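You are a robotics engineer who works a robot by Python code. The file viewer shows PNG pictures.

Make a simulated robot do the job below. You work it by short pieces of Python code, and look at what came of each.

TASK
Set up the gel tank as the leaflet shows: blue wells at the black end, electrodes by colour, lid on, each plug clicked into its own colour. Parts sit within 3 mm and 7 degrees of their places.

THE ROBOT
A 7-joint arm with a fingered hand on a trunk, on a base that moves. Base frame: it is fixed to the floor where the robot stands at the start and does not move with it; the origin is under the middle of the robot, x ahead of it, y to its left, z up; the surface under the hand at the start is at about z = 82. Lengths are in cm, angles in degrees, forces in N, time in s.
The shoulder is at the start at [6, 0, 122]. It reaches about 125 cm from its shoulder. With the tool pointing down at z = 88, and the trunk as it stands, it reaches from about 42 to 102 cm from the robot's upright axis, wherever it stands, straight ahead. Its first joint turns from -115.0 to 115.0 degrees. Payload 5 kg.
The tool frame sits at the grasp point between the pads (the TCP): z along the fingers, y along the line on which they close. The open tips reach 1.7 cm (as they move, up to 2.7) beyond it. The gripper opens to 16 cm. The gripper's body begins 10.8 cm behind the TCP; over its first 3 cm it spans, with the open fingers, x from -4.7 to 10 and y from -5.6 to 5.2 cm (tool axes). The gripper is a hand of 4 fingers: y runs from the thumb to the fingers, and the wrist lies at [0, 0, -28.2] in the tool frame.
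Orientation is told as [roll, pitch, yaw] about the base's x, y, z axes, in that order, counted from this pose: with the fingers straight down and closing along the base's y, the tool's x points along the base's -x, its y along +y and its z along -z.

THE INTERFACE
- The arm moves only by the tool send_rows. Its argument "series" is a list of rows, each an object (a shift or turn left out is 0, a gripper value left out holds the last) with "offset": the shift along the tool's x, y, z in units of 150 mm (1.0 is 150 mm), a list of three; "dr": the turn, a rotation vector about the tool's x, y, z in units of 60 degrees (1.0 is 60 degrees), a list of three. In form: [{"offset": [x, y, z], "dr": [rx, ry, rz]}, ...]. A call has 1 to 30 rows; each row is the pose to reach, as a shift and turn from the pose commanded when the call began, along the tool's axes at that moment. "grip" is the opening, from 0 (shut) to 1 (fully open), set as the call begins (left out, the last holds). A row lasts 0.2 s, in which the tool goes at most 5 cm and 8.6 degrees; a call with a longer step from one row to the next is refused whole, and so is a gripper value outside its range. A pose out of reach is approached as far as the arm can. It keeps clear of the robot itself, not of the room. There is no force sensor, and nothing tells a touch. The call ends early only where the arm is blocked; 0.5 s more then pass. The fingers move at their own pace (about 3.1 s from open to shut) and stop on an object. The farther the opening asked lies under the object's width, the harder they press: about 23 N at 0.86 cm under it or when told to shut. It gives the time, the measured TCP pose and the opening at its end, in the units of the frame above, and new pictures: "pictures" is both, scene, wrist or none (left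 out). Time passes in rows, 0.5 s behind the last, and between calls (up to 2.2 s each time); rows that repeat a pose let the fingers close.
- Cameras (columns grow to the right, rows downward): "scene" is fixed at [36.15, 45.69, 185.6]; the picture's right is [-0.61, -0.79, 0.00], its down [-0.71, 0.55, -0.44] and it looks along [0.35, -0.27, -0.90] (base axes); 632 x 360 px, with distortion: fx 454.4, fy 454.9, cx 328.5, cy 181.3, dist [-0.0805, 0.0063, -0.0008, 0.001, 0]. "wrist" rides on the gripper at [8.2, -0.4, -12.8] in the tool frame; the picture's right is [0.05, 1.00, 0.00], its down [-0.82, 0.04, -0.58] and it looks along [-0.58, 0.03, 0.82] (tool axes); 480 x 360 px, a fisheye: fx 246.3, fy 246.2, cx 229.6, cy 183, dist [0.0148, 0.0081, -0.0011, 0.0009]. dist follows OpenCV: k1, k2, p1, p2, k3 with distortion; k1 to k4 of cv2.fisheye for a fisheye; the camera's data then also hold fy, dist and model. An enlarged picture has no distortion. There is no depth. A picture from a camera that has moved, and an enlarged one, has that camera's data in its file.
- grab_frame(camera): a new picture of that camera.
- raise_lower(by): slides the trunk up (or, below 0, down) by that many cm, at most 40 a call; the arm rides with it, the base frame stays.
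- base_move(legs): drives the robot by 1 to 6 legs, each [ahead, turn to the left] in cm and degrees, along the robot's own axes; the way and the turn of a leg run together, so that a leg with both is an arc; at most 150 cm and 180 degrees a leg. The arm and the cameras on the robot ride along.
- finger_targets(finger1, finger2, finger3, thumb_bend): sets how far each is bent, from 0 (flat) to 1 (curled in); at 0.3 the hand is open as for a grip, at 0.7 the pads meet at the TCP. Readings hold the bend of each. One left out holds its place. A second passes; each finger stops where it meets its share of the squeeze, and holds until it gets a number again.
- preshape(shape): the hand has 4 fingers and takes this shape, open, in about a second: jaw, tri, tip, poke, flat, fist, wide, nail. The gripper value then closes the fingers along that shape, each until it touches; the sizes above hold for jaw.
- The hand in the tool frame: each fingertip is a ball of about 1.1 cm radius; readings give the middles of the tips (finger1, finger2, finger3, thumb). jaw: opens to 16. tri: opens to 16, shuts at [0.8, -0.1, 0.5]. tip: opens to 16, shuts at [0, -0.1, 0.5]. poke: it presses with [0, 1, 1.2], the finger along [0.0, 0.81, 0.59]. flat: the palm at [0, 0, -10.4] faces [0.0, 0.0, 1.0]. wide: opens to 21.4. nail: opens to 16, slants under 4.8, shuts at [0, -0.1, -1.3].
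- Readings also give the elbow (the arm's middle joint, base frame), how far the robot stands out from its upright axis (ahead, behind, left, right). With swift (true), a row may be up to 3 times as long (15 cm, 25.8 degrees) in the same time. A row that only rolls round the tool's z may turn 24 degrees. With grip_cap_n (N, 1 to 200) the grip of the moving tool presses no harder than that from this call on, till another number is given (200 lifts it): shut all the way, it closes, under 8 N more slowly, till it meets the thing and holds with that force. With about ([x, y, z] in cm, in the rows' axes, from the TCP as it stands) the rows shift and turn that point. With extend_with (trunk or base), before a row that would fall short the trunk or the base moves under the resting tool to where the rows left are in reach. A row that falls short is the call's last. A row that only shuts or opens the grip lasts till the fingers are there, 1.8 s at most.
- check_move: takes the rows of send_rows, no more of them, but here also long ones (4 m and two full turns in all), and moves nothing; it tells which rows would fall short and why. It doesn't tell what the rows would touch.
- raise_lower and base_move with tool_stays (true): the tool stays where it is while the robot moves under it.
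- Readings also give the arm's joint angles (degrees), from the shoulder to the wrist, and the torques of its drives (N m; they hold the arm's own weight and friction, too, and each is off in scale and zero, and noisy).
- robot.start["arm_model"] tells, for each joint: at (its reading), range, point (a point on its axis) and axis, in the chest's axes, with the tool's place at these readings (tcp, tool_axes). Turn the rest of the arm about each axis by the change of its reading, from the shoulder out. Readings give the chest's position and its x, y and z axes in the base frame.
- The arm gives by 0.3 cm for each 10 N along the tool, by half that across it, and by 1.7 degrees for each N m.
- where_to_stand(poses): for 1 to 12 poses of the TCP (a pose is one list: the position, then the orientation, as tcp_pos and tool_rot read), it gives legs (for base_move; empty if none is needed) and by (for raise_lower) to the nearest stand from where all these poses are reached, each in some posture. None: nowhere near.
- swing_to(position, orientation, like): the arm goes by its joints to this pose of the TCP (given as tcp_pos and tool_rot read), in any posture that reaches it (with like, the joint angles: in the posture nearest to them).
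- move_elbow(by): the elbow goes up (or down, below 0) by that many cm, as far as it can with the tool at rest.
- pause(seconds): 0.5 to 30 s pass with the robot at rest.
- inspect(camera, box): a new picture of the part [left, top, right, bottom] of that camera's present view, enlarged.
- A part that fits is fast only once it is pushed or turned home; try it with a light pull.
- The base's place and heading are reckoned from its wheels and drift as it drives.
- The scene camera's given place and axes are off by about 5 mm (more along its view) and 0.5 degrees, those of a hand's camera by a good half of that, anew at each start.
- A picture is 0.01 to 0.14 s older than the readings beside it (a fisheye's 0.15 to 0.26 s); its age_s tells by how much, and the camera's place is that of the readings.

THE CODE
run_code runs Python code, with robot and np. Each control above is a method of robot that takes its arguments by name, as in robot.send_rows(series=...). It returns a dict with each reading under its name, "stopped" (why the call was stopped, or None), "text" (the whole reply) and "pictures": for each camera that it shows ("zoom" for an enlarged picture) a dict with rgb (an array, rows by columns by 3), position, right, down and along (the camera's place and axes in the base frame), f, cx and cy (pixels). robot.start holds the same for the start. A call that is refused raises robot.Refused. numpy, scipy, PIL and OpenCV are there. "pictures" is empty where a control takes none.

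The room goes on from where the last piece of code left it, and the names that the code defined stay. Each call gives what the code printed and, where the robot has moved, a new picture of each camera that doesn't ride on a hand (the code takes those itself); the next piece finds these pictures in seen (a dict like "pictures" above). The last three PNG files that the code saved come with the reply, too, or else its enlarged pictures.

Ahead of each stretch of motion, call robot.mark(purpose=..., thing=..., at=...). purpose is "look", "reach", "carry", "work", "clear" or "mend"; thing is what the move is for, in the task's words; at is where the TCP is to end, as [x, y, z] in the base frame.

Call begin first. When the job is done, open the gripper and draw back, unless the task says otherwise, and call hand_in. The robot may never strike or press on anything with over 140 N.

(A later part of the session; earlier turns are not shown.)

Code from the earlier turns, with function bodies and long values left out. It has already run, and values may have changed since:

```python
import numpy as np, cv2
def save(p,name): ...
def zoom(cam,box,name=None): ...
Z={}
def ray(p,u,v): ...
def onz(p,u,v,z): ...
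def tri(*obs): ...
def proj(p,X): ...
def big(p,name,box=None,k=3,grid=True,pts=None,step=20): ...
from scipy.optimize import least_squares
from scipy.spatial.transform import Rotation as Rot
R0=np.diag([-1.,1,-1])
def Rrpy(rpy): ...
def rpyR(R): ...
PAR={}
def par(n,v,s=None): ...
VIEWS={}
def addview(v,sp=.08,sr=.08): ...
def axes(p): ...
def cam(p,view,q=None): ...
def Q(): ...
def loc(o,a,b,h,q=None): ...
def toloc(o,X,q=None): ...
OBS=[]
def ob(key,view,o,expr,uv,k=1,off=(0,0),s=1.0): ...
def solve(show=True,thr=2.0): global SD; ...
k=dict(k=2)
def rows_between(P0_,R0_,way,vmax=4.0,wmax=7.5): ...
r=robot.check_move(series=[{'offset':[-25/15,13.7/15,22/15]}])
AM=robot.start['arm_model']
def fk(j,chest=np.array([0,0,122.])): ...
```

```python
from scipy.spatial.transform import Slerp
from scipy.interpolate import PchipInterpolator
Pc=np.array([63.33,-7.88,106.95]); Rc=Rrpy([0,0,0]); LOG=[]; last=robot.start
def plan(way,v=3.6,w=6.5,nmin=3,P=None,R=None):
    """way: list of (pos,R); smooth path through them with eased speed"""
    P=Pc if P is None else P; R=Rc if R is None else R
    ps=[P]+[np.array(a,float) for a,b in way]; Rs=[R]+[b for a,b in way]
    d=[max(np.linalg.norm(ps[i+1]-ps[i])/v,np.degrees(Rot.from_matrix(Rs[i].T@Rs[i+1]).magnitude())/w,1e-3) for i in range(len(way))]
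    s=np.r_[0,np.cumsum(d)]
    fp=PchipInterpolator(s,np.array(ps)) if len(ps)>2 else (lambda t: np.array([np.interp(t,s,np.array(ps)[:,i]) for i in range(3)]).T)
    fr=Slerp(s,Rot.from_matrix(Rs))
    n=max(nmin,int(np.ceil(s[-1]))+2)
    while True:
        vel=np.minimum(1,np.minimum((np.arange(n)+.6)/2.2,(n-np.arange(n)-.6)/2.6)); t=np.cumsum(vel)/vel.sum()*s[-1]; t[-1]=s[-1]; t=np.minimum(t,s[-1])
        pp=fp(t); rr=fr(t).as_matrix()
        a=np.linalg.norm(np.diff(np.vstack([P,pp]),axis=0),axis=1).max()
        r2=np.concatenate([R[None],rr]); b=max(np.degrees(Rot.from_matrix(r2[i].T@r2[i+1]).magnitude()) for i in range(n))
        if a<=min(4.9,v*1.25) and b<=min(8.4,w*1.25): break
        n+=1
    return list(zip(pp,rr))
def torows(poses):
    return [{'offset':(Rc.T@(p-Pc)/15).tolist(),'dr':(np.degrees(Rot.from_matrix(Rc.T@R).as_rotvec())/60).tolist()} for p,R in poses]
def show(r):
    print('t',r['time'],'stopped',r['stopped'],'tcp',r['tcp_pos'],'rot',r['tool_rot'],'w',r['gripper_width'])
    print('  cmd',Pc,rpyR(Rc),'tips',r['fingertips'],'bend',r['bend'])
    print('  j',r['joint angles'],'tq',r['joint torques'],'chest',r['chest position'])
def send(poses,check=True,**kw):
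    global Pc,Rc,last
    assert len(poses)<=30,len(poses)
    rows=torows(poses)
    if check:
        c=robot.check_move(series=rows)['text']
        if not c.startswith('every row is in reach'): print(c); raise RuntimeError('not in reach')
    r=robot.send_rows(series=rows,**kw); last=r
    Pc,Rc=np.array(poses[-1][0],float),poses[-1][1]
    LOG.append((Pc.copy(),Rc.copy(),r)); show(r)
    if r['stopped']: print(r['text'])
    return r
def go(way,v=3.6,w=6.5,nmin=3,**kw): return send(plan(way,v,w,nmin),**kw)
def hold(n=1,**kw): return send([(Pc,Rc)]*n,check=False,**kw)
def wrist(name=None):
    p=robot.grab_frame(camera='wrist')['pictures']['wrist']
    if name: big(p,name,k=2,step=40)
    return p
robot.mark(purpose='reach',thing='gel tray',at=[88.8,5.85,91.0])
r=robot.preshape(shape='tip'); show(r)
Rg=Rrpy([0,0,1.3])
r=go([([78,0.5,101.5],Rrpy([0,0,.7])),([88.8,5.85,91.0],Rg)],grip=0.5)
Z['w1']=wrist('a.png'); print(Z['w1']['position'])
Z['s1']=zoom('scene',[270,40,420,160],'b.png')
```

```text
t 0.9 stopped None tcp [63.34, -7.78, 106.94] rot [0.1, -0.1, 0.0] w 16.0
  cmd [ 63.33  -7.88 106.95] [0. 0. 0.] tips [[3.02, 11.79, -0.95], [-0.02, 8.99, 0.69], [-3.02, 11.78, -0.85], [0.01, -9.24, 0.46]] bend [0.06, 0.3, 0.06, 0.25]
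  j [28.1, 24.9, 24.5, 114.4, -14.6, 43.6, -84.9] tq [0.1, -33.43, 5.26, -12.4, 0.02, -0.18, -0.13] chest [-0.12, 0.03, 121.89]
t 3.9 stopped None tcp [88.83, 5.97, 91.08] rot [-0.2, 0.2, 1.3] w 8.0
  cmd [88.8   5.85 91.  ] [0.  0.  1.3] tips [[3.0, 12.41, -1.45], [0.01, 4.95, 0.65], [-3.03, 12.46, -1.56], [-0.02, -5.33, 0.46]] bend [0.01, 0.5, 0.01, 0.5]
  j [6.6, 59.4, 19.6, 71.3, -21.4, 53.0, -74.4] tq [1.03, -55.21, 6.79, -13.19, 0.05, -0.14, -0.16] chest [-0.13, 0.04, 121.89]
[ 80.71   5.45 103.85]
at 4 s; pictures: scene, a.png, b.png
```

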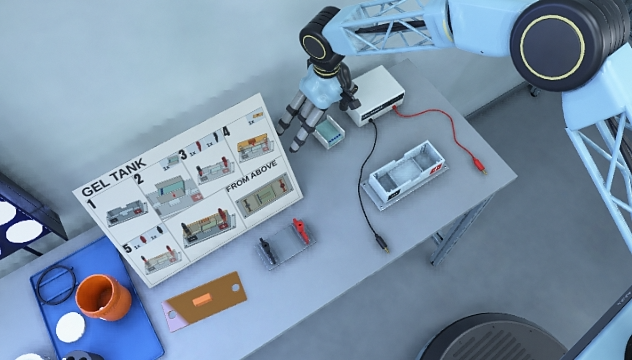

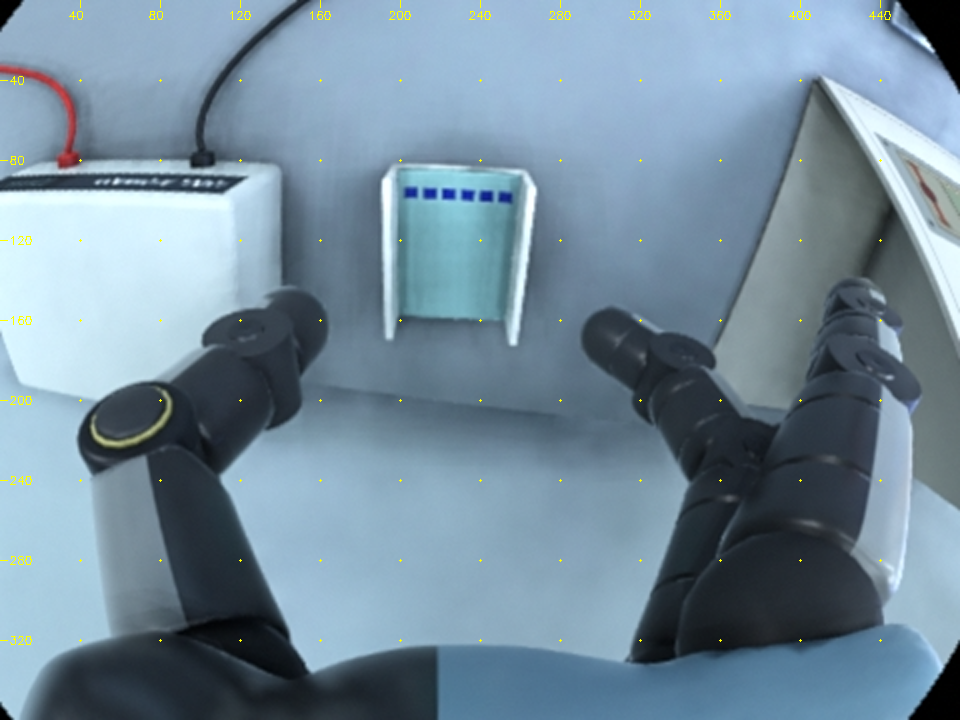

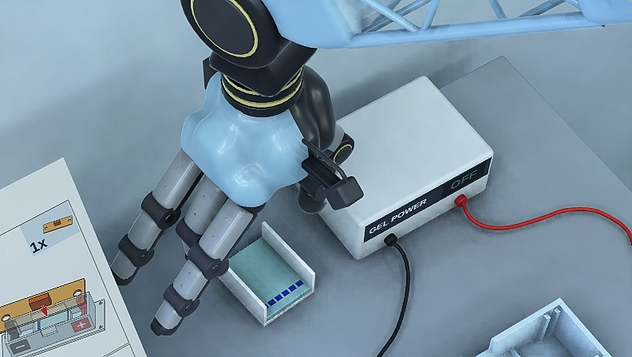

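```python
def ontool(p,u,v,axis,val,P=None,R=None):
    P=Pc if P is None else P; R=Rc if R is None else R
    o,d=ray(p,u,v); o=R.T@(o-P); d=R.T@d
    return o+d*(val-o[axis])/d[axis]
Z['w1g']=zoom('wrist',[175,72,285,182]); big(Z['w1g'],'a.png',k=2)
Z['w1t']=zoom('wrist',[20,70,200,250]); big(Z['w1t'],'b.png',k=2)
Z['w1f']=zoom('wrist',[275,130,395,250]); big(Z['w1f'],'c.png',k=2)
p=Z['w1']
for n,uv,x in [('thumb j1',(124,164),1.1),('thumb j2',(66,207),1.3),('thumb tip',(146,160),0),('f tip',(308,169),0),('f j1',(342,176),1.1)]: print(n,ontool(p,*uv,0,x))
print(onz(p,119,97,88),onz(p,117,195,88))
```

```text
thumb j1 [ 1.1  -5.94 -1.44]
thumb j2 [ 1.3  -7.38 -5.63]
thumb tip [ 0.   -5.45  0.96]
f tip [0.   5.4  0.74]
f j1 [ 1.1   6.65 -1.66]
[85.15 -1.93 88.  ] [93.84 -3.54 88.  ]
at 4 s; pictures: a.png, b.png, c.png
```

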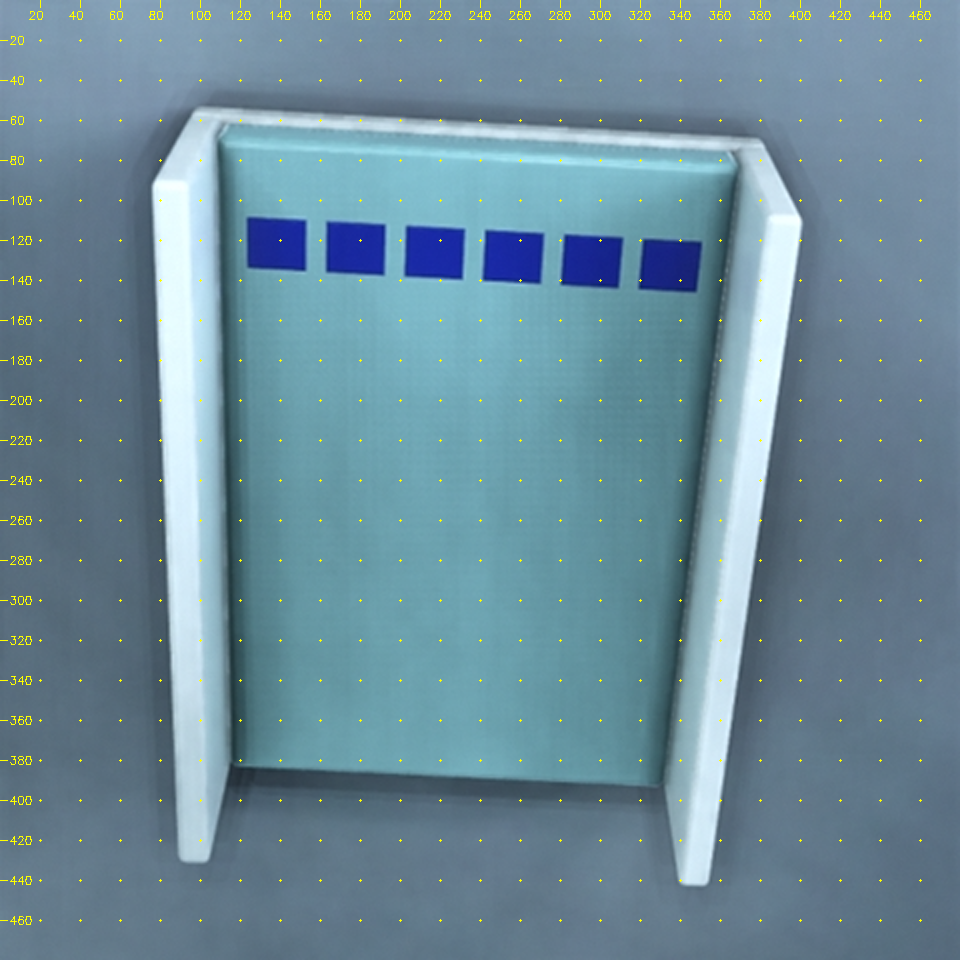

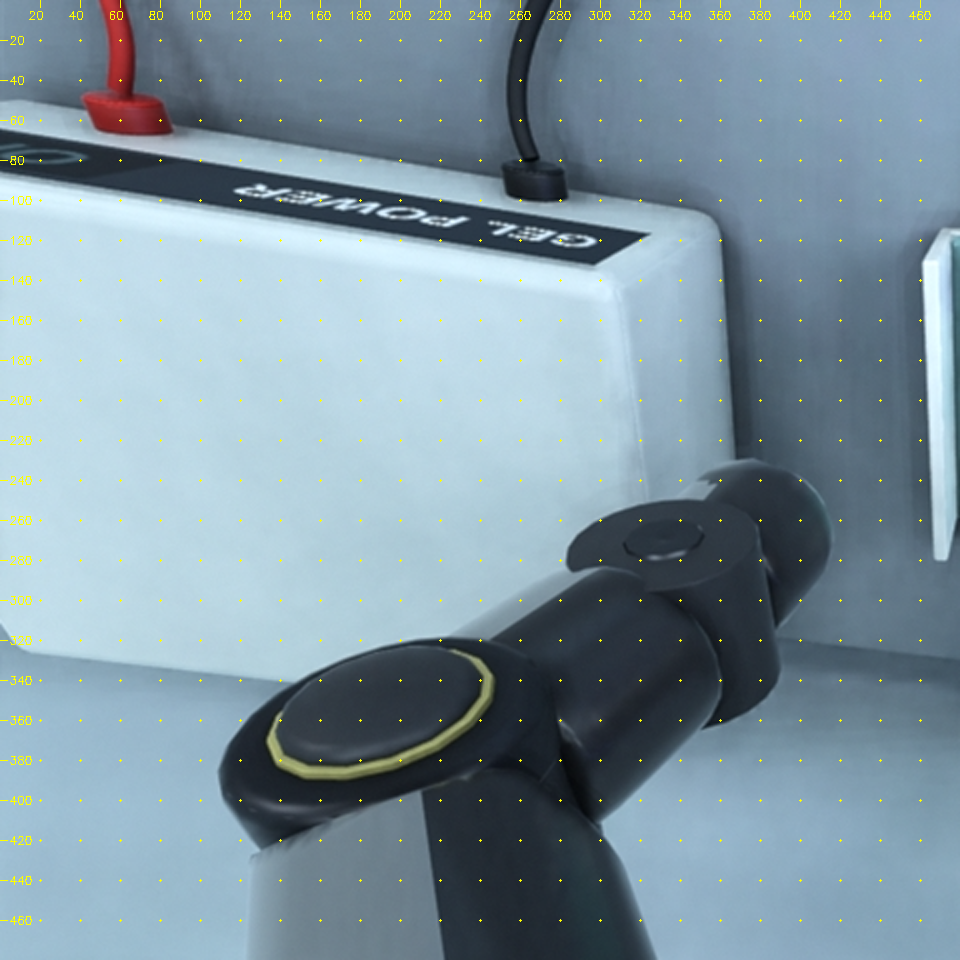

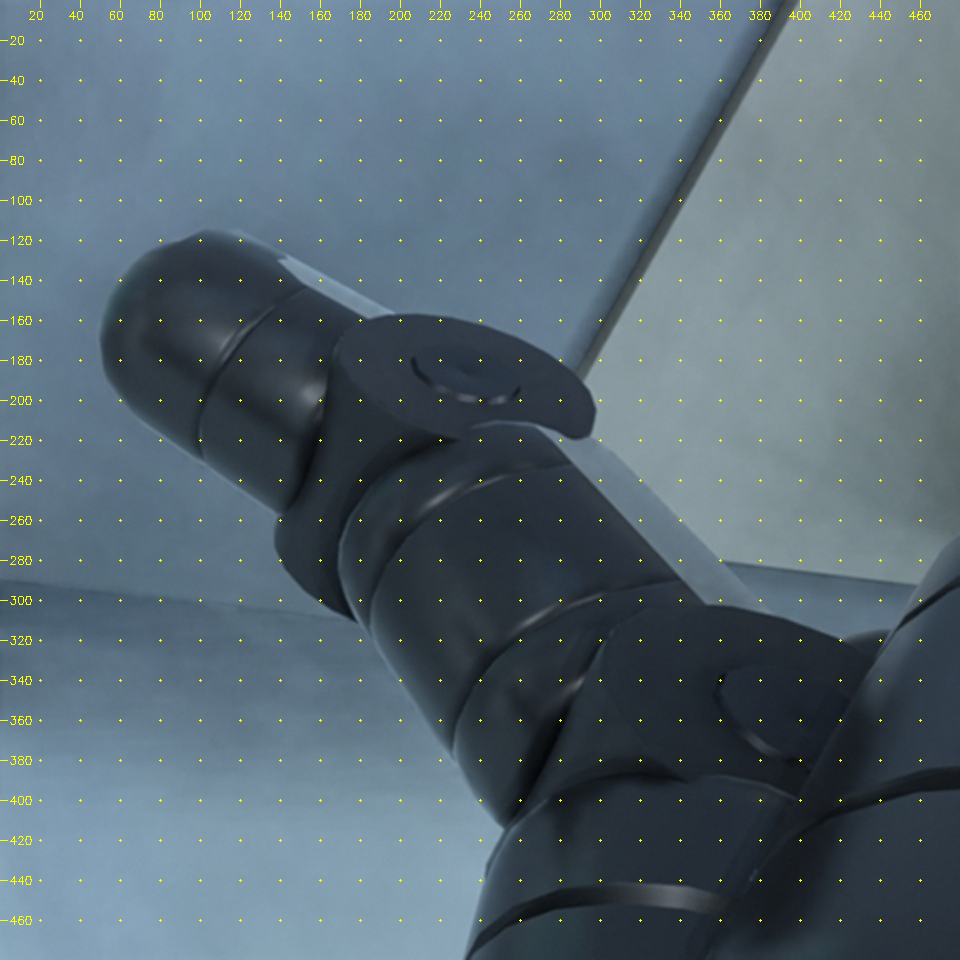

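```python
from scipy.ndimage import map_coordinates, gaussian_filter
def edge_radial(p,c,r0,r1,angs,sign=1):
    g=gaussian_filter(p['rgb'].astype(float).mean(2),0.8); out=[]
    for a in np.radians(angs):
        rr=np.arange(r0,r1,.25); x=c[0]+rr*np.cos(a); y=c[1]+rr*np.sin(a)
        v=map_coordinates(g,[y,x],order=1); d=np.gradient(v)*sign; i=np.argmax(gaussian_filter(d,2)); out.append((x[i],y[i]))
    return np.array(out)
def cone(p,pts):
    D=np.array([ray(p,*uv)[1] for uv in pts]); n=np.linalg.lstsq(D,np.ones(len(D)),rcond=None)[0]
    ca=1/np.linalg.norm(n); n=n*ca
    return n,np.arccos(ca),np.std(np.arccos(D@n))*p['f']
OM=np.array([8.2,-.4,-12.8])
def mount_from(p,R): return R.T@axes(p)
A0=mount_from(Z['wtank'],Rrpy([0,0,0])); A1=mount_from(Z['w1'],Rc)
print(A0.round(4),A1.round(4),np.degrees(Rot.from_matrix(A0.T@A1).as_rotvec()))
ef=edge_radial(Z['w1f'],(106,171),45,68,np.arange(135,271,5)); et=edge_radial(Z['w1t'],(377,268),30,48,np.arange(-100,40,5))
for key,e,tip in [('w1f',ef,last['fingertips'][1]),('w1t',et,last['fingertips'][3])]:
    p=Z[key]; n,al,sd=cone(p,e); o=Rc.T@(p['position']-Pc); nt=Rc.T@n
    dist=np.linalg.norm(np.array(tip)-OM)
    print(key,'tip',tip,'seen at',OM+nt*dist,'radius',dist*np.sin(al),'sd px',sd)
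big(Z['w1f'],'a.png',[20,80,260,320],k=3,pts=ef); big(Z['w1t'],'b.png',[280,180,460,360],k=4,pts=et)
```

```text
[[ 0.05 -0.82 -0.58]
 [ 1.    0.04  0.03]
 [-0.   -0.58  0.82]] [[ 0.05 -0.82 -0.57]
 [ 1.    0.04  0.03]
 [ 0.   -0.57  0.82]] [ 0.19 -0.28 -0.14]
w1f tip [0.01, 4.95, 0.65] seen at [0.12 5.06 0.67] radius 1.063932428214493 sd px 0.575281014201084
w1t tip [-0.02, -5.33, 0.46] seen at [ 0.12 -5.52  0.47] radius 1.2639076195388805 sd px 0.33835134902853276
at 4 s; pictures: a.png, b.png
```

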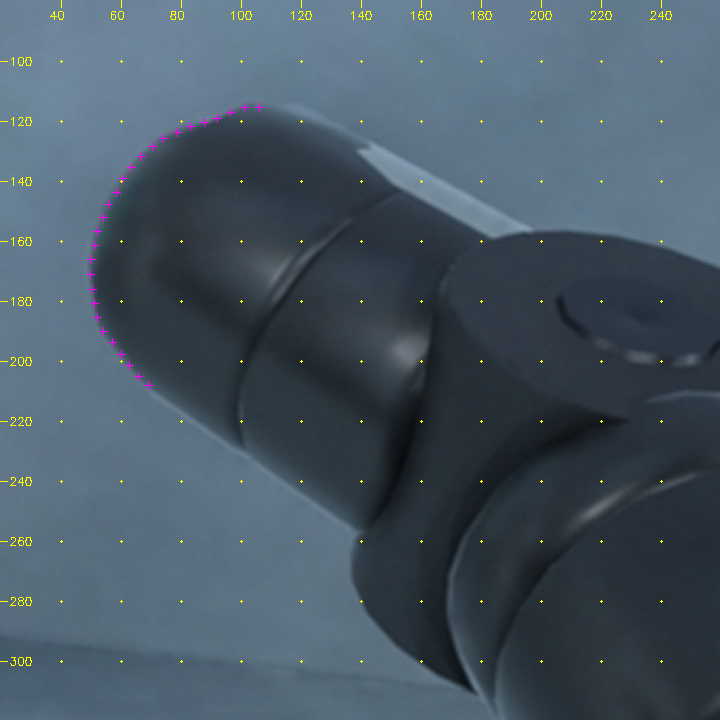

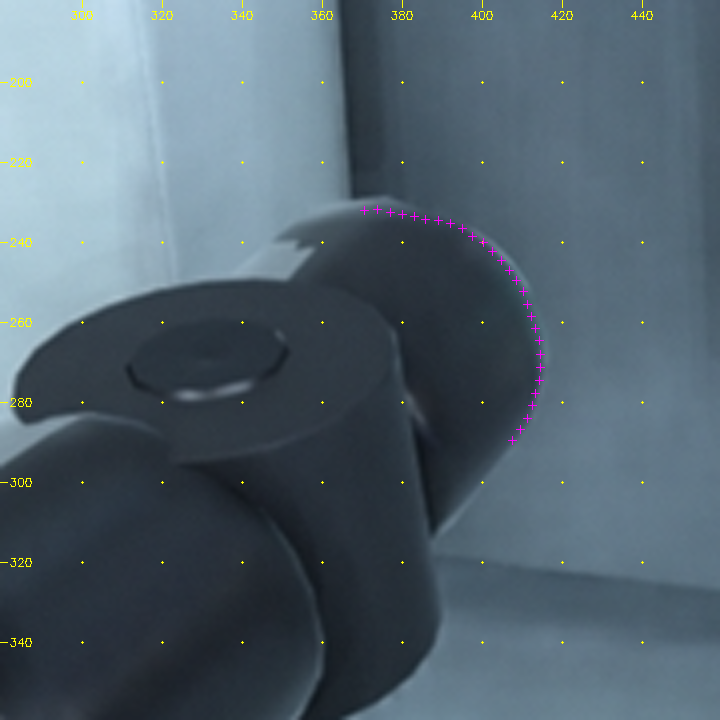

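```python
VP={}  # view -> dict(read pos, read R, cam pos, cam A, cmd)
def regview(v,p,r=None,usecmd=True):
    r=r or last
    VP[v]=dict(P=np.array(r['tcp_pos']),R=Rrpy(r['tool_rot']),o=p['position'].copy(),A=axes(p),Pc=Pc.copy() if usecmd else None,tips=np.array(r['fingertips']))
    addview(v,.05,.07); refresh()
def refresh():
    global AN
    AN=Rot.from_matrix([d['R'].T@d['A'] for d in VP.values()]).mean().as_matrix()
    for d in VP.values():
        d['Rf']=Rot.from_matrix([d['R'],d['A']@AN.T]).mean().as_matrix()
        ps=[d['P'],d['o']-d['A']@AN.T@OM]+([d['Pc']] if d['Pc'] is not None else [])
        d['Pf']=np.mean(ps,0)
def toolpose(view,q=None):
    q=q or Q(); d=VP[view]
    return d['Pf']+np.array([q[f'{view}t{i}'] for i in range(3)]), Rot.from_rotvec(np.radians([q[f'{view}r{i}'] for i in range(3)])).as_matrix()@d['Rf']
def cam(p,view,q=None):
    q=q or Q()
    c='S' if view=='S' else 'W'
    if c=='S': A=axes(p); o=p['position']
    else: A=AN; o=OM
    o=o+A@np.array([q[f'{c}t{i}'] for i in range(3)])
    A=A@Rot.from_rotvec(np.radians([q[f'{c}r{i}'] for i in range(3)])).as_matrix()
    if view in VP:
        P,R=toolpose(view,q); o=P+R@o; A=R@A
    d=dict(p); d.update(position=o,right=A[:,0],down=A[:,1],along=A[:,2]); return d
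regview('v1',Z['w1'])
_P=Pc; Pc=np.array([63.33,-7.88,106.95]); regview('v0',Z['wtank'],robot.start); Pc=_P
for key,e,tip in [('w1f',ef,last['fingertips'][1]),('w1t',et,last['fingertips'][3])]:
    n,al,sd=cone(Z[key],e); uv=proj(Z[key],Z[key]['position']+n*10)[0]
    ob(key,'H',None,','.join(map(str,tip)),uv,s=0.07*Z[key]['f']/15)
k=dict(k=2)
for e,uv in [('Ga,-Gb,Gh',(803,216)),('Ga-gt,-Gb,Gh',(769,214)),('Ga,Gb,Gh',(708,886)),('Ga-gt,Gb,Gh',(680,885)),('-Ga,-Gb,Gh',(152,180)),('-Ga+gt,-Gb,Gh',(188,181)),('-Ga,Gb,Gh',(179,862)),('-Ga+gt,Gb,Gh',(209,863)),('Ga,-Gb,0',(761,139)),('-Ga,-Gb,0',(196,107))]: ob('w1g','v1','G',e,uv,**k)
solve()
```

```text
rms 0.62
   wtL T -ra-rw,Lb-t,hr [-1.97  0.42]
   wtR T ra+rw,Lb-t,hr [-2.31  0.19]
   tank T n,-Lb,Hn [-2.37 -0.15]
St0=-0.22(0.35) Sr0=0.33(0.18) St1=-0.48(0.36) Sr1=-0.04(0.16) St2=0.58(0.27) Sr2=0.13(0.13) Wt0=-0.04(0.06) Wr0=0.00(0.11) Wt1=0.04(0.06) Wr1=0.03(0.11) Wt2=0.43(0.14) Wr2=-0.06(0.13) Tx=66.99(0.09) Ty=-2.23(0.07) Tyaw=-4.56(0.14) La=8.98(0.03) Lb=3.48(0.01) H=5.09(0.07) t=0.50(0.01) n=1.59(0.01) Hn=3.37(0.07) Ba=10.92(0.03) Bb=4.45(0.02) sa=10.17(0.03) sb=3.67(0.02) hs=0.72(0.07) ra=3.68(0.03) rw=0.33(0.04) hr=2.03(0.07) hb=0.47(0.07) Gx=89.03(0.11) Gy=5.77(0.07) Gyaw=1.27(0.15) Ga=2.91(0.01) Gb=3.59(0.01) Gh=3.06(0.03) gt=0.30(0.01) z0=81.99(0.15)
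at 4 s; pictures: none, as the robot has not moved
```

```python
def onloc(o,p,view,uv,axis,val,k=1,off=(0,0)):
    u=(uv[0]+.5)/k-.5+off[0]; v=(uv[1]+.5)/k-.5+off[1]
    oo,d=ray(cam(p,view),u,v); a=toloc(o,oo); b=toloc(o,oo+d)-a
    return a+b*(val-a[axis])/b[axis]
q=Q(); bi=q['Lb']-q['t']
print('platform',onloc('T',Z['wtL'],'v0',(600,711),1,bi,2),onloc('T',Z['wtL'],'v0',(950,752),1,bi,2),onloc('T',Z['wtR'],'v0',(100,684),1,bi,2),onloc('T',Z['tank'],'S',(480,298),1,bi,2.5,(90,0)))
print('floor',onloc('T',Z['wtL'],'v0',(450,678),1,bi,2),onloc('T',Z['wtR'],'v0',(400,702),1,bi,2))
Z['tank2']=zoom('scene',[362,150,452,215]); 
Z['tkB']=zoom('scene',[364,168,414,208]); Z['tkR']=zoom('scene',[402,138,452,182])
big(Z['tkB'],'a.png',[100,0,540,357],k=2.5); big(Z['tkR'],'b.png',[100,0,540,357],k=2.5)
```

```text
platform [-3.25  2.98  1.71] [1.85 2.98 1.57] [1.24 2.98 1.84] [0.24 2.98 1.82]
floor [-5.4   2.98  1.18] [6.16 2.98 1.01]
at 4 s; pictures: a.png, b.png
```

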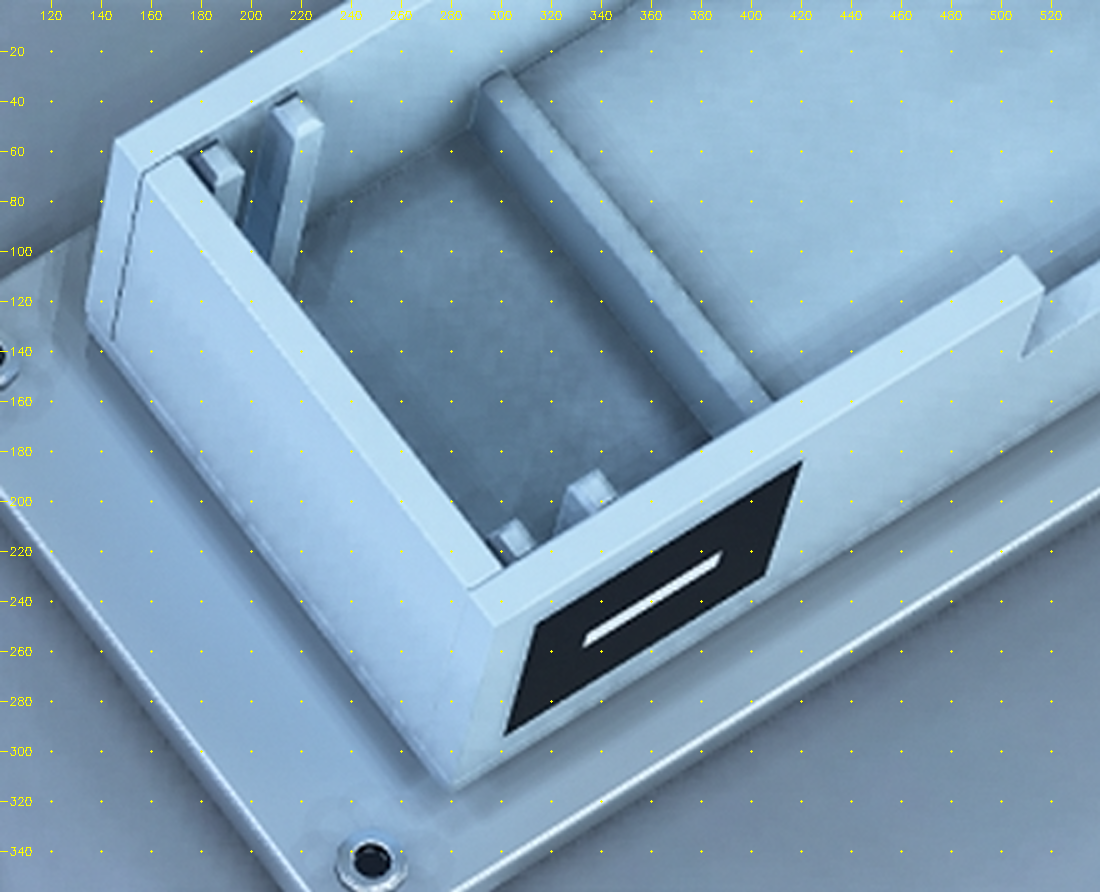

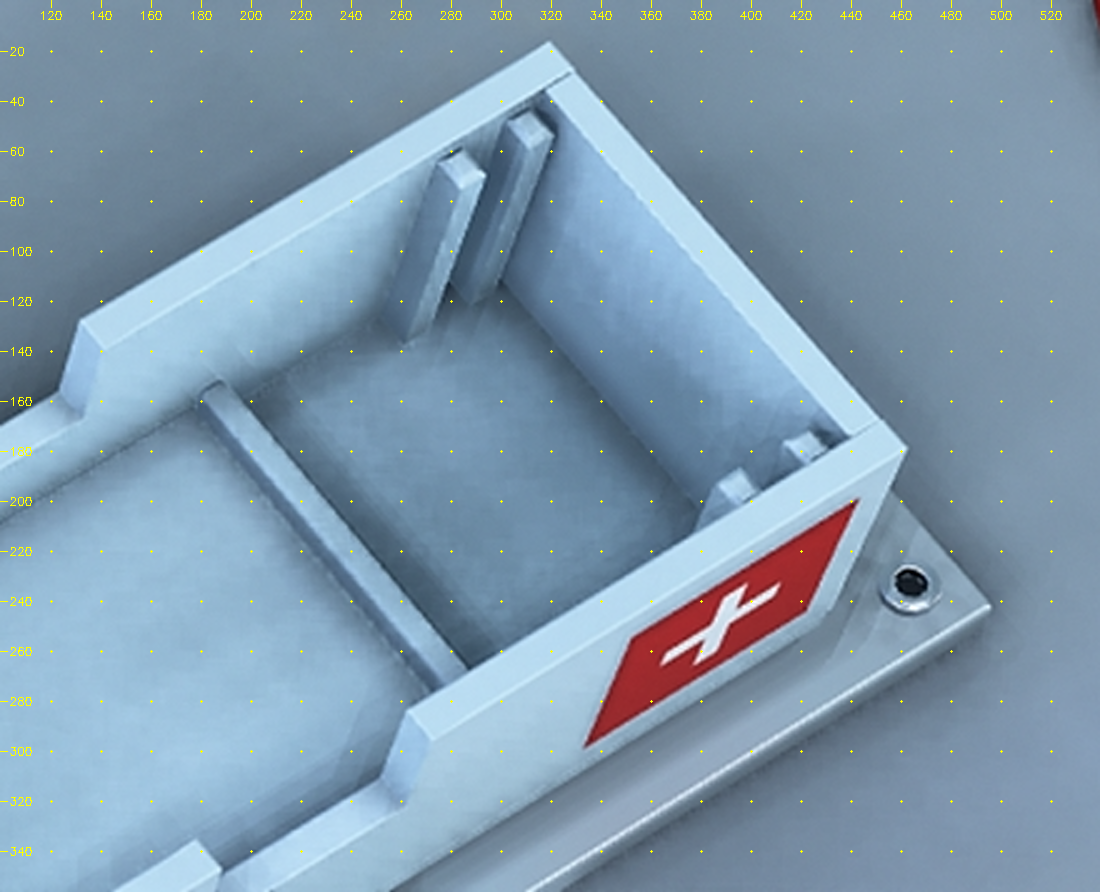

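```python
P1,R1=toolpose('v1'); print(P1,rpyR(R1),P1-Pc)
q=Q(); tgt=loc('G',0.1,0,q['Gh']+0.05)-(P1-Pc); print(tgt)
robot.mark(purpose='reach',thing='gel tray',at=tgt.tolist())
r=go([(tgt+[0,0,3],Rg),(tgt,Rg)],v=1.6,grip=7.0/16)
Z['w2']=wrist('a.png')
```

```text
[88.82  5.93 91.01] [-0.22  0.18  1.28] [0.02 0.08 0.01]
[89.    5.79 85.08]
t 5.4 stopped None tcp [88.89, 5.83, 85.09] rot [-0.2, 0.1, 1.3] w 7.01
  cmd [89.    5.79 85.08] [0.  0.  1.3] tips [[3.0, 12.41, -1.45], [-0.02, 4.46, 0.63], [-3.03, 12.46, -1.56], [0.07, -4.84, 0.38]] bend [0.01, 0.53, 0.01, 0.52]
  j [6.1, 64.0, 18.5, 69.9, -22.2, 49.6, -74.2] tq [0.02, -56.87, 7.08, -12.59, -0.01, -0.2, -0.21] chest [-0.09, 0.04, 121.89]
at 5 s; pictures: scene, a.png
```

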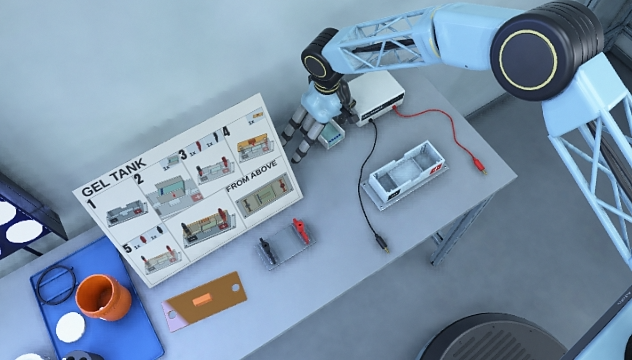

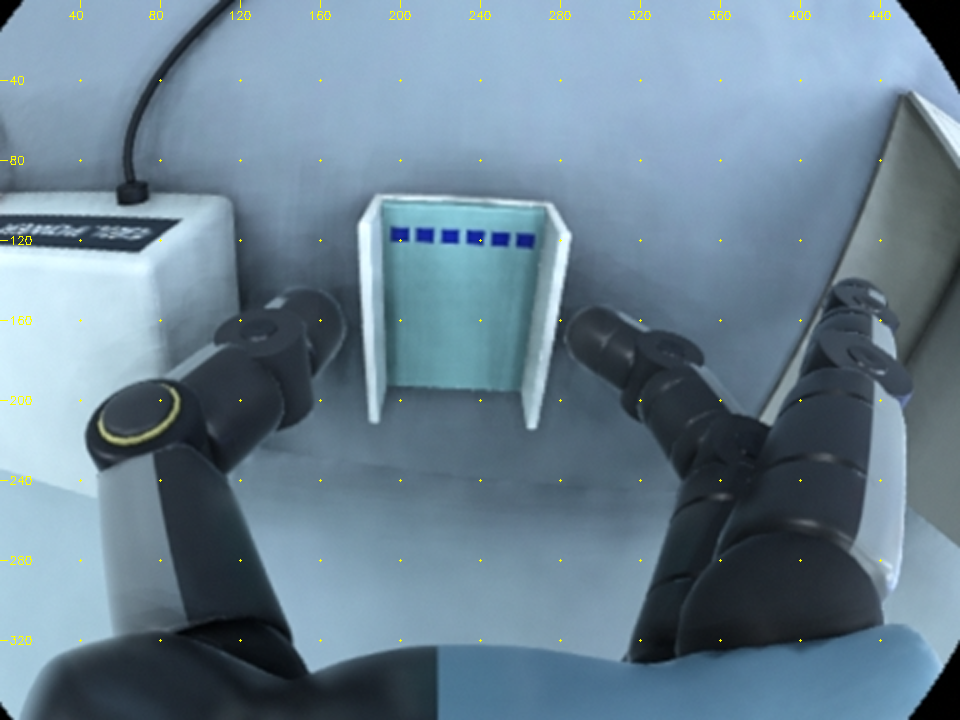

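```python
regview('v2',Z['w2'])
Z['w2g']=zoom('wrist',[165,88,295,218])
q=Q()
GC=['Ga,-Gb,Gh','Ga-gt,-Gb,Gh','Ga,Gb,Gh','Ga-gt,Gb,Gh','-Ga,-Gb,Gh','-Ga+gt,-Gb,Gh','-Ga,Gb,Gh','-Ga+gt,Gb,Gh','Ga,-Gb,0','-Ga,-Gb,0']
def pred(key,view,o,es):
    q=Q(); return proj(cam(Z[key],view),np.array([loc(o,*eval(e,{},q)) for e in es]))
pp=pred('w2g','v2','G',GC); print(pp*2+.5)
big(Z['w2g'],'a.png',k=2,pts=pp)
```

```text
[[883.09 246.37]
 [843.24 244.23]
 [745.93 943.53]
 [715.72 942.27]
 [110.31 204.92]
 [151.14 207.11]
 [161.92 919.06]
 [192.69 920.35]
 [817.92 127.1 ]
 [171.99  91.21]]
at 5 s; pictures: a.png
```

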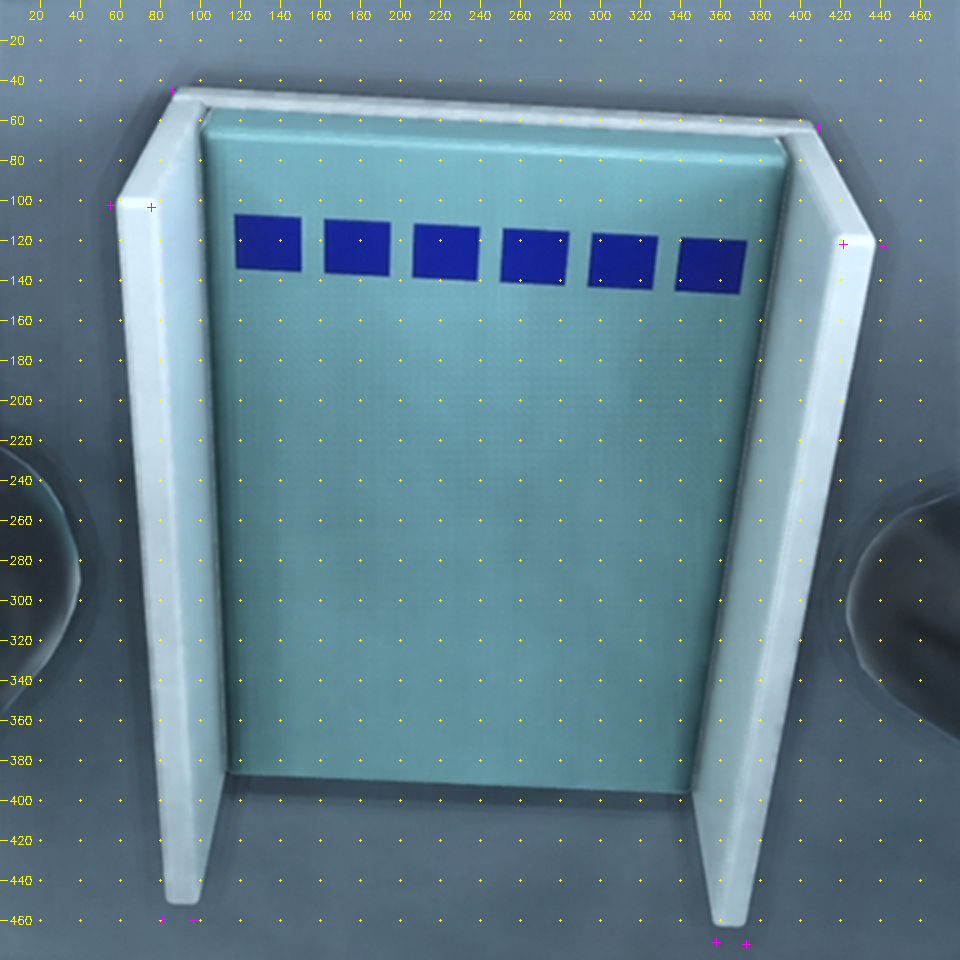

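```python
k=dict(k=2)
for e,uv in zip(GC,[(877,236),(840,234),(745,928),(714,926),(116,197),(153,198),(166,904),(198,905),(813,121),(175,86)]): ob('w2g','v2','G',e,uv,**k)
solve()
P2,R2=toolpose('v2'); print(P2,rpyR(R2)); q=Q()
print('tray top centre in tool',R2.T@(loc('G',0,0,q['Gh'])-P2))
for v in VP: print(v,[round(q[f'{v}{a}{i}'],2) for a in 'tr' for i in range(3)],VP[v]['Pf'],rpyR(VP[v]['Rf']))
```

```text
rms 0.61
   wtL T n,Lb-t,Hn [ 1.99 -0.33]
   wtR T ra+rw,Lb-t,hr [-2.28  0.2 ]
   tank T n,-Lb,Hn [-2.38 -0.14]
St0=-0.27(0.35) Sr0=0.28(0.18) St1=-0.50(0.36) Sr1=-0.02(0.16) St2=0.43(0.25) Sr2=0.10(0.12) Wt0=-0.03(0.06) Wr0=0.07(0.10) Wt1=0.05(0.06) Wr1=0.02(0.10) Wt2=0.42(0.14) Wr2=-0.05(0.13) Tx=66.96(0.09) Ty=-2.25(0.07) Tyaw=-4.55(0.13) La=9.00(0.02) Lb=3.49(0.01) H=5.14(0.07) t=0.50(0.01) n=1.60(0.01) Hn=3.41(0.07) Ba=10.95(0.03) Bb=4.46(0.02) sa=10.20(0.03) sb=3.68(0.02) hs=0.74(0.07) ra=3.69(0.03) rw=0.33(0.04) hr=2.06(0.07) hb=0.49(0.07) Gx=89.05(0.10) Gy=5.78(0.06) Gyaw=1.30(0.14) Ga=2.92(0.01) Gb=3.59(0.01) Gh=3.07(0.02) gt=0.30(0.01) z0=81.85(0.15)
[89.    5.8  85.17] [-0.21  0.05  1.27]
tray top centre in tool [-0.05 -0.02  0.26]
v1 [np.float64(-0.0), np.float64(0.01), np.float64(-0.1), np.float64(0.0), np.float64(0.02), np.float64(0.0)] [88.83  5.93 91.03] [-0.22  0.19  1.29]
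v0 [np.float64(-0.02), np.float64(-0.01), np.float64(-0.0), np.float64(-0.02), np.float64(0.0), np.float64(0.03)] [ 63.39  -7.84 106.9 ] [ 0.04 -0.05  0.01]
v2 [np.float64(0.01), np.float64(0.0), np.float64(0.11), np.float64(0.01), np.float64(-0.02), np.float64(-0.03)] [88.99  5.79 85.06] [-0.22  0.06  1.31]
at 5 s; pictures: none, as the robot has not moved
```

```python
_cam=cam
def cam(p,view,q=None):
    q=q or Q(); d=_cam(p,view,q)
    if view!='S' and 'Wf' in q:
        d['f']=p['f']*(1+q['Wf']/100)
        if 'fy' in d: d['fy']=p['fy']*(1+q['Wf']/100)
    return d
par('Wf',0,1.0)
solve()
P2,R2=toolpose('v2'); q=Q()
print('tray top centre in tool',R2.T@(loc('G',0,0,q['Gh'])-P2))
for v in VP: print(v,np.array([q[f'{v}{a}{i}'] for a in 'tr' for i in range(3)]))
# wells as sharp features
def wells(p):
    im=p['rgb'].astype(float); m=((im[...,2]-im[...,1]>50)&(im[...,0]<90)).astype(np.uint8)
    n,l,st,c=cv2.connectedComponentsWithStats(m); return np.array(sorted([tuple(c[i])+(st[i,4],) for i in range(1,n) if st[i,4]>40]))
for kk in ['gel','wgel','w1g','w2g']: print(kk,wells(Z[kk]))
```

```text
rms 0.61
   wtL T n,Lb-t,Hn [ 1.99 -0.33]
   wtR T ra+rw,Lb-t,hr [-2.27  0.2 ]
   tank T n,-Lb,Hn [-2.38 -0.14]
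St0=-0.27(0.35) Sr0=0.28(0.18) St1=-0.50(0.36) Sr1=-0.02(0.16) St2=0.45(0.34) Sr2=0.10(0.13) Wt0=-0.03(0.06) Wr0=0.07(0.10) Wt1=0.05(0.06) Wr1=0.02(0.11) Wt2=0.42(0.15) Wr2=-0.05(0.13) Tx=66.96(0.10) Ty=-2.24(0.07) Tyaw=-4.54(0.13) La=9.00(0.03) Lb=3.49(0.01) H=5.14(0.07) t=0.50(0.01) n=1.60(0.01) Hn=3.41(0.07) Ba=10.95(0.04) Bb=4.46(0.02) sa=10.19(0.04) sb=3.68(0.02) hs=0.74(0.07) ra=3.69(0.03) rw=0.33(0.04) hr=2.06(0.07) hb=0.49(0.07) Gx=89.05(0.10) Gy=5.78(0.06) Gyaw=1.31(0.14) Ga=2.92(0.01) Gb=3.59(0.01) Gh=3.06(0.03) gt=0.30(0.01) z0=81.85(0.15) Wf=0.03(0.43)
tray top centre in tool [-0.05 -0.02  0.26]
v1 [-0.    0.01 -0.1   0.    0.02  0.  ]
v0 [-0.02 -0.01 -0.   -0.02  0.    0.03]
v2 [ 0.01  0.    0.11  0.01 -0.02 -0.03]
gel [[302.48 278.06  63.  ]
 [316.6  266.94 268.  ]
 [336.16 253.25 281.  ]
 [356.09 239.53 279.  ]
 [376.04 225.54 276.  ]
 [395.55 212.12 271.  ]]
wgel [[155.29 157.66 298.  ]
 [183.73 158.72 325.  ]
 [213.16 159.13 331.  ]
 [242.8  159.98 339.  ]
 [272.47 160.79 323.  ]
 [301.92 161.47 303.  ]]
w1g [[138.05 121.43 738.  ]
 [177.51 123.67 768.  ]
 [216.91 125.94 759.  ]
 [256.19 127.97 763.  ]
 [295.41 130.03 743.  ]
 [334.46 132.19 713.  ]]
w2g [[134.   120.85 904.  ]
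 [178.23 123.13 916.  ]
 [222.56 125.58 914.  ]
 [266.79 127.76 912.  ]
 [310.89 129.95 898.  ]
 [354.67 132.26 841.  ]]
at 5 s; pictures: none, as the robot has not moved
```

```python
par('wp',.8);par('wb',-2.5);par('wh',.9)
for kk,view,idx,sgn in [('gel','S',range(1,6),-1),('wgel','v0',range(1,6),1),('w1g','v1',range(6),1),('w2g','v2',range(6),1)]:
    w=wells(Z[kk])
    for i in idx: ob(kk,view,'G',f'{sgn*(i-2.5)}*wp,wb,wh',w[i,:2],s=.4)
for i,o_ in enumerate(OBS):
    if o_[0] in('w1g','w2g') and 'wp' not in o_[6]: OBS[i]=o_[:5]+(2.0,)+o_[6:]
PAR['Wf'][2]=.2
solve()
P2,R2=toolpose('v2'); q=Q()
print('tray top centre in tool',R2.T@(loc('G',0,0,q['Gh'])-P2))
for v in VP: print(v,np.array([q[f'{v}{a}{i}'] for a in 'tr' for i in range(3)]))
```

```text
rms 0.55
   wtL T n,Lb-t,Hn [ 1.99 -0.33]
   wtR T ra+rw,Lb-t,hr [-2.27  0.19]
   tank T n,-Lb,Hn [-2.4  -0.14]
St0=-0.26(0.35) Sr0=0.23(0.17) St1=-0.59(0.34) Sr1=-0.01(0.16) St2=0.47(0.27) Sr2=0.09(0.12) Wt0=-0.03(0.06) Wr0=0.07(0.11) Wt1=0.05(0.06) Wr1=0.02(0.10) Wt2=0.41(0.14) Wr2=-0.07(0.13) Tx=66.95(0.09) Ty=-2.25(0.07) Tyaw=-4.54(0.13) La=8.99(0.03) Lb=3.48(0.01) H=5.15(0.07) t=0.50(0.01) n=1.60(0.01) Hn=3.42(0.07) Ba=10.94(0.03) Bb=4.46(0.02) sa=10.19(0.03) sb=3.68(0.02) hs=0.76(0.07) ra=3.69(0.03) rw=0.33(0.04) hr=2.07(0.07) hb=0.51(0.07) Gx=89.04(0.10) Gy=5.77(0.06) Gyaw=1.32(0.14) Ga=2.92(0.01) Gb=3.59(0.01) Gh=3.07(0.03) gt=0.30(0.01) z0=81.85(0.15) Wf=0.05(0.19) wp=0.80(0.00) wb=-2.54(0.01) wh=1.03(0.03)
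tray top centre in tool [-0.04 -0.02  0.25]
v1 [-0.    0.01 -0.11  0.01 -0.   -0.  ]
v0 [-0.02 -0.01  0.   -0.02  0.01  0.03]
v2 [ 0.01  0.    0.11  0.01 -0.   -0.02]
at 5 s; pictures: none, as the robot has not moved
```

```python
r=robot.grab_frame(camera='wrist'); print(r['text'],r.keys()); p=r['pictures']['wrist']; print(p['position'],Z['w2']['position'],Z['w2g']['position'],p['age_s'])
def wells2(p,box):
    im=p['rgb'].astype(float)[box[1]:box[3],box[0]:box[2]]; w=np.clip(im[...,2]-im[...,1]-20,0,None); yy,xx=np.mgrid[:w.shape[0],:w.shape[1]]
    return (w*xx).sum()/w.sum()+box[0],(w*yy).sum()/w.sum()+box[1]
print(wells2(p,[192,110,270,128]),wells2(Z['w2'],[192,110,270,128]),wells2(Z['w1'],[198,90,260,105]))
q=Q()
for kk,v in [('w2','v2'),('w1','v1')]: print(pred(kk,v,'G',['0,wb,wh']))
print(wells(zoom('wrist',[165,88,295,218])))
print(Z['w1g']['position'],Z['w1']['position'])
```

```text
taken dict_keys(['stopped', 'text', 'taken', 'pictures'])
[80.88  5.23 97.81] [80.88  5.23 97.81] [80.88  5.23 97.81] 0.229
(np.float64(229.77290704244075), np.float64(117.98893283259663)) (np.float64(229.76011920356302), np.float64(117.9891603353419)) (np.float64(228.0922059246477), np.float64(96.82933563416739))
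[[231.43 118.43]]
[[229.26  97.34]]
[[133.95 120.84 907.  ]
 [178.21 123.16 916.  ]
 [222.53 125.6  916.  ]
 [266.82 127.79 914.  ]
 [310.88 130.01 900.  ]
 [354.64 132.26 843.  ]]
[ 80.71   5.45 103.85] [ 80.71   5.45 103.85]
at 5 s; pictures: 058_zoom.png
```

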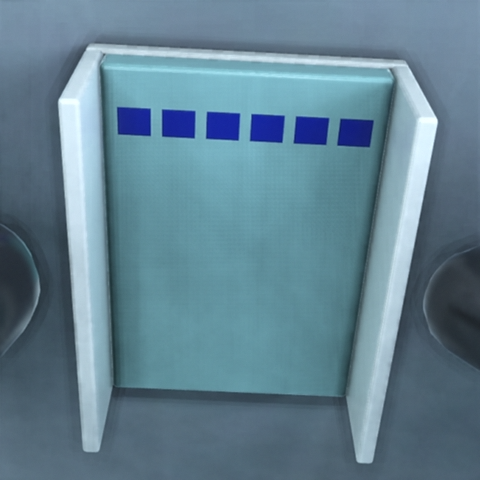

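```python
for kk,v in [('wgel','v0'),('w1g','v1'),('w2g','v2')]:
    p=Z[kk]; w=wells(p); sp=np.linalg.norm(w[4,:2]-w[1,:2])/3; c=w[1:5,:2].mean(0)
    zc=p['f']*.8/sp; X=np.array([(c[0]-p['cx'])/p['f']*zc,(c[1]-p['cy'])/p['f']*zc,zc])
    print(kk,p['f'],p['cx'],p['cy'],'cam',X,'world',p['position']+axes(p)@X,'fused',(lambda d:d['position']+axes(d)@X)(cam(p,v)))
p=Z['gel']; w=wells(p); sp=np.linalg.norm(w[4,:2]-w[1,:2])/3; print(onz(p,*w[4,:2],83)-onz(p,*w[1,:2],83))
for l in LOG: print(l[0],l[2]['tcp_pos'],fk(l[2]['joint angles'])[0],rpyR(fk(l[2]['joint angles'])[1]),l[2]['chest position'])
```

```text
wgel 1790.6 -229.6 -22.4 cam [12.37  4.92 48.41] world [86.57  5.8  82.92] fused [86.67  5.8  82.67]
w1g 986.4 238.0 483.9 cam [-0.03 -7.26 20.05] world [86.27  5.76 83.27] fused [86.5   5.71 82.86]
w2g 845.7 238.3 353.4 cam [ 0.11 -4.1  15.28] world [86.32  5.7  82.96] fused [86.52  5.72 82.81]
[ 0.06 -2.39 -0.  ]
[88.8   5.85 91.  ] [88.83, 5.97, 91.08] [88.71  6.07 91.1 ] [-0.17  0.17  1.4 ] [-0.13, 0.04, 121.89]
[89.    5.79 85.08] [88.89, 5.83, 85.09] [88.97  5.77 85.16] [-0.15  0.07  1.29] [-0.09, 0.04, 121.89]
at 5 s; pictures: none, as the robot has not moved
```

```python
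r=robot.pause(seconds=0.5); last=r; show(r)
p=zoom('wrist',[165,88,295,218]); print(wells(p),p['position'])
```

```text
t 5.9 stopped None tcp [88.88, 5.84, 85.14] rot [-0.2, 0.1, 1.3] w 7.01
  cmd [89.    5.79 85.08] [0.  0.  1.3] tips [[3.0, 12.41, -1.45], [-0.02, 4.46, 0.63], [-3.03, 12.46, -1.56], [0.07, -4.84, 0.38]] bend [0.01, 0.53, 0.01, 0.52]
  j [6.1, 64.0, 18.5, 69.9, -22.2, 49.6, -74.2] tq [0.49, -57.06, 7.26, -12.58, 0.09, -0.17, -0.14] chest [-0.12, 0.04, 121.89]
[[132.57 122.07 934.  ]
 [177.44 124.35 942.  ]
 [222.32 126.79 935.  ]
 [267.1  129.09 939.  ]
 [311.74 131.21 917.  ]
 [356.16 133.63 870.  ]] [80.85  5.23 97.85]
at 6 s; pictures: scene, 060_zoom.png
```

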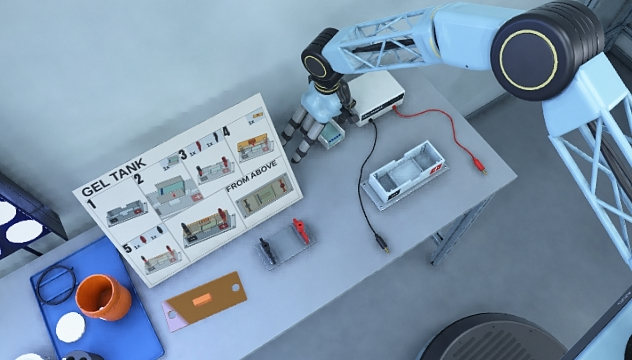

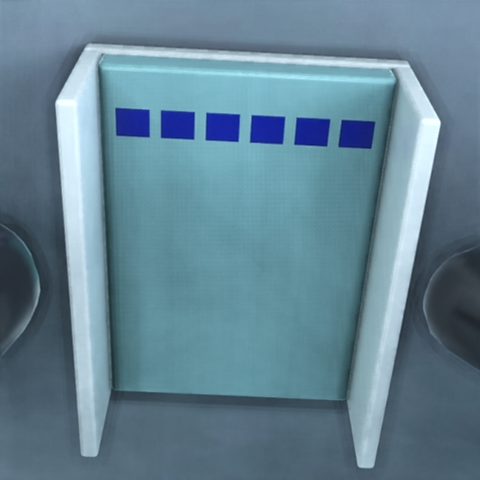

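```python
Z['w2g']=p; OBS[:]=[o_ for o_ in OBS if o_[0]!='w2g']; regview('v2',p)
w=wells(p)
for i in range(6): ob('w2g','v2','G',f'{(i-2.5)}*wp,wb,wh',w[i,:2],s=.4)
for i in range(3): PAR[f'v1t{i}'][2]=.12
solve()
P2,R2=toolpose('v2'); q=Q()
print('tray top centre in tool',R2.T@(loc('G',0,0,q['Gh'])-P2))
for v in VP: print(v,np.array([q[f'{v}{a}{i}'] for a in 'tr' for i in range(3)]))
```

```text
rms 0.56
   wtL T n,Lb-t,Hn [ 1.98 -0.33]
   wtR T ra+rw,Lb-t,hr [-2.3   0.19]
   tank T n,-Lb,Hn [-2.38 -0.14]
St0=-0.18(0.35) Sr0=0.27(0.17) St1=-0.56(0.34) Sr1=-0.03(0.16) St2=0.65(0.28) Sr2=0.07(0.13) Wt0=-0.04(0.06) Wr0=0.05(0.11) Wt1=0.04(0.06) Wr1=0.05(0.11) Wt2=0.42(0.14) Wr2=-0.09(0.13) Tx=66.95(0.09) Ty=-2.24(0.07) Tyaw=-4.50(0.14) La=8.97(0.03) Lb=3.48(0.01) H=5.11(0.07) t=0.50(0.01) n=1.59(0.01) Hn=3.39(0.07) Ba=10.92(0.03) Bb=4.45(0.02) sa=10.16(0.03) sb=3.67(0.02) hs=0.74(0.07) ra=3.68(0.03) rw=0.33(0.04) hr=2.05(0.07) hb=0.49(0.07) Gx=88.97(0.10) Gy=5.77(0.07) Gyaw=1.35(0.15) Ga=2.91(0.01) Gb=3.58(0.01) Gh=3.06(0.03) gt=0.30(0.01) z0=81.97(0.15) Wf=0.03(0.19) wp=0.80(0.00) wb=-2.53(0.01) wh=1.02(0.03)
tray top centre in tool [ 0.02 -0.02  0.06]
v1 [-0.05  0.01 -0.06  0.01  0.   -0.01]
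v0 [-0.   -0.    0.01 -0.01  0.    0.02]
v2 [ 0.01  0.    0.    0.   -0.   -0.01]
at 6 s; pictures: none, as the robot has not moved
```

```python
r=send([(Pc+[0,0,-.06],Rc)]*4,grip=0.0,grip_cap_n=12)
Z['w3g']=zoom('wrist',[145,80,315,250]); big(Z['w3g'],'a.png',k=2)
```

```text
t 7.8 stopped None tcp [89.04, 5.75, 84.96] rot [-0.2, 0.1, 1.3] w 5.36
  cmd [89.    5.79 85.02] [0.  0.  1.3] tips [[3.0, 10.33, 0.0], [0.0, 3.75, 0.61], [-3.03, 10.43, 0.0], [0.01, -3.94, 0.35]] bend [0.19, 0.57, 0.19, 0.56]
  j [6.1, 64.1, 18.5, 69.8, -22.2, 49.6, -74.2] tq [0.73, -56.73, 7.04, -12.95, 0.09, -0.08, -0.2] chest [-0.11, 0.04, 121.89]
at 8 s; pictures: scene, a.png
```

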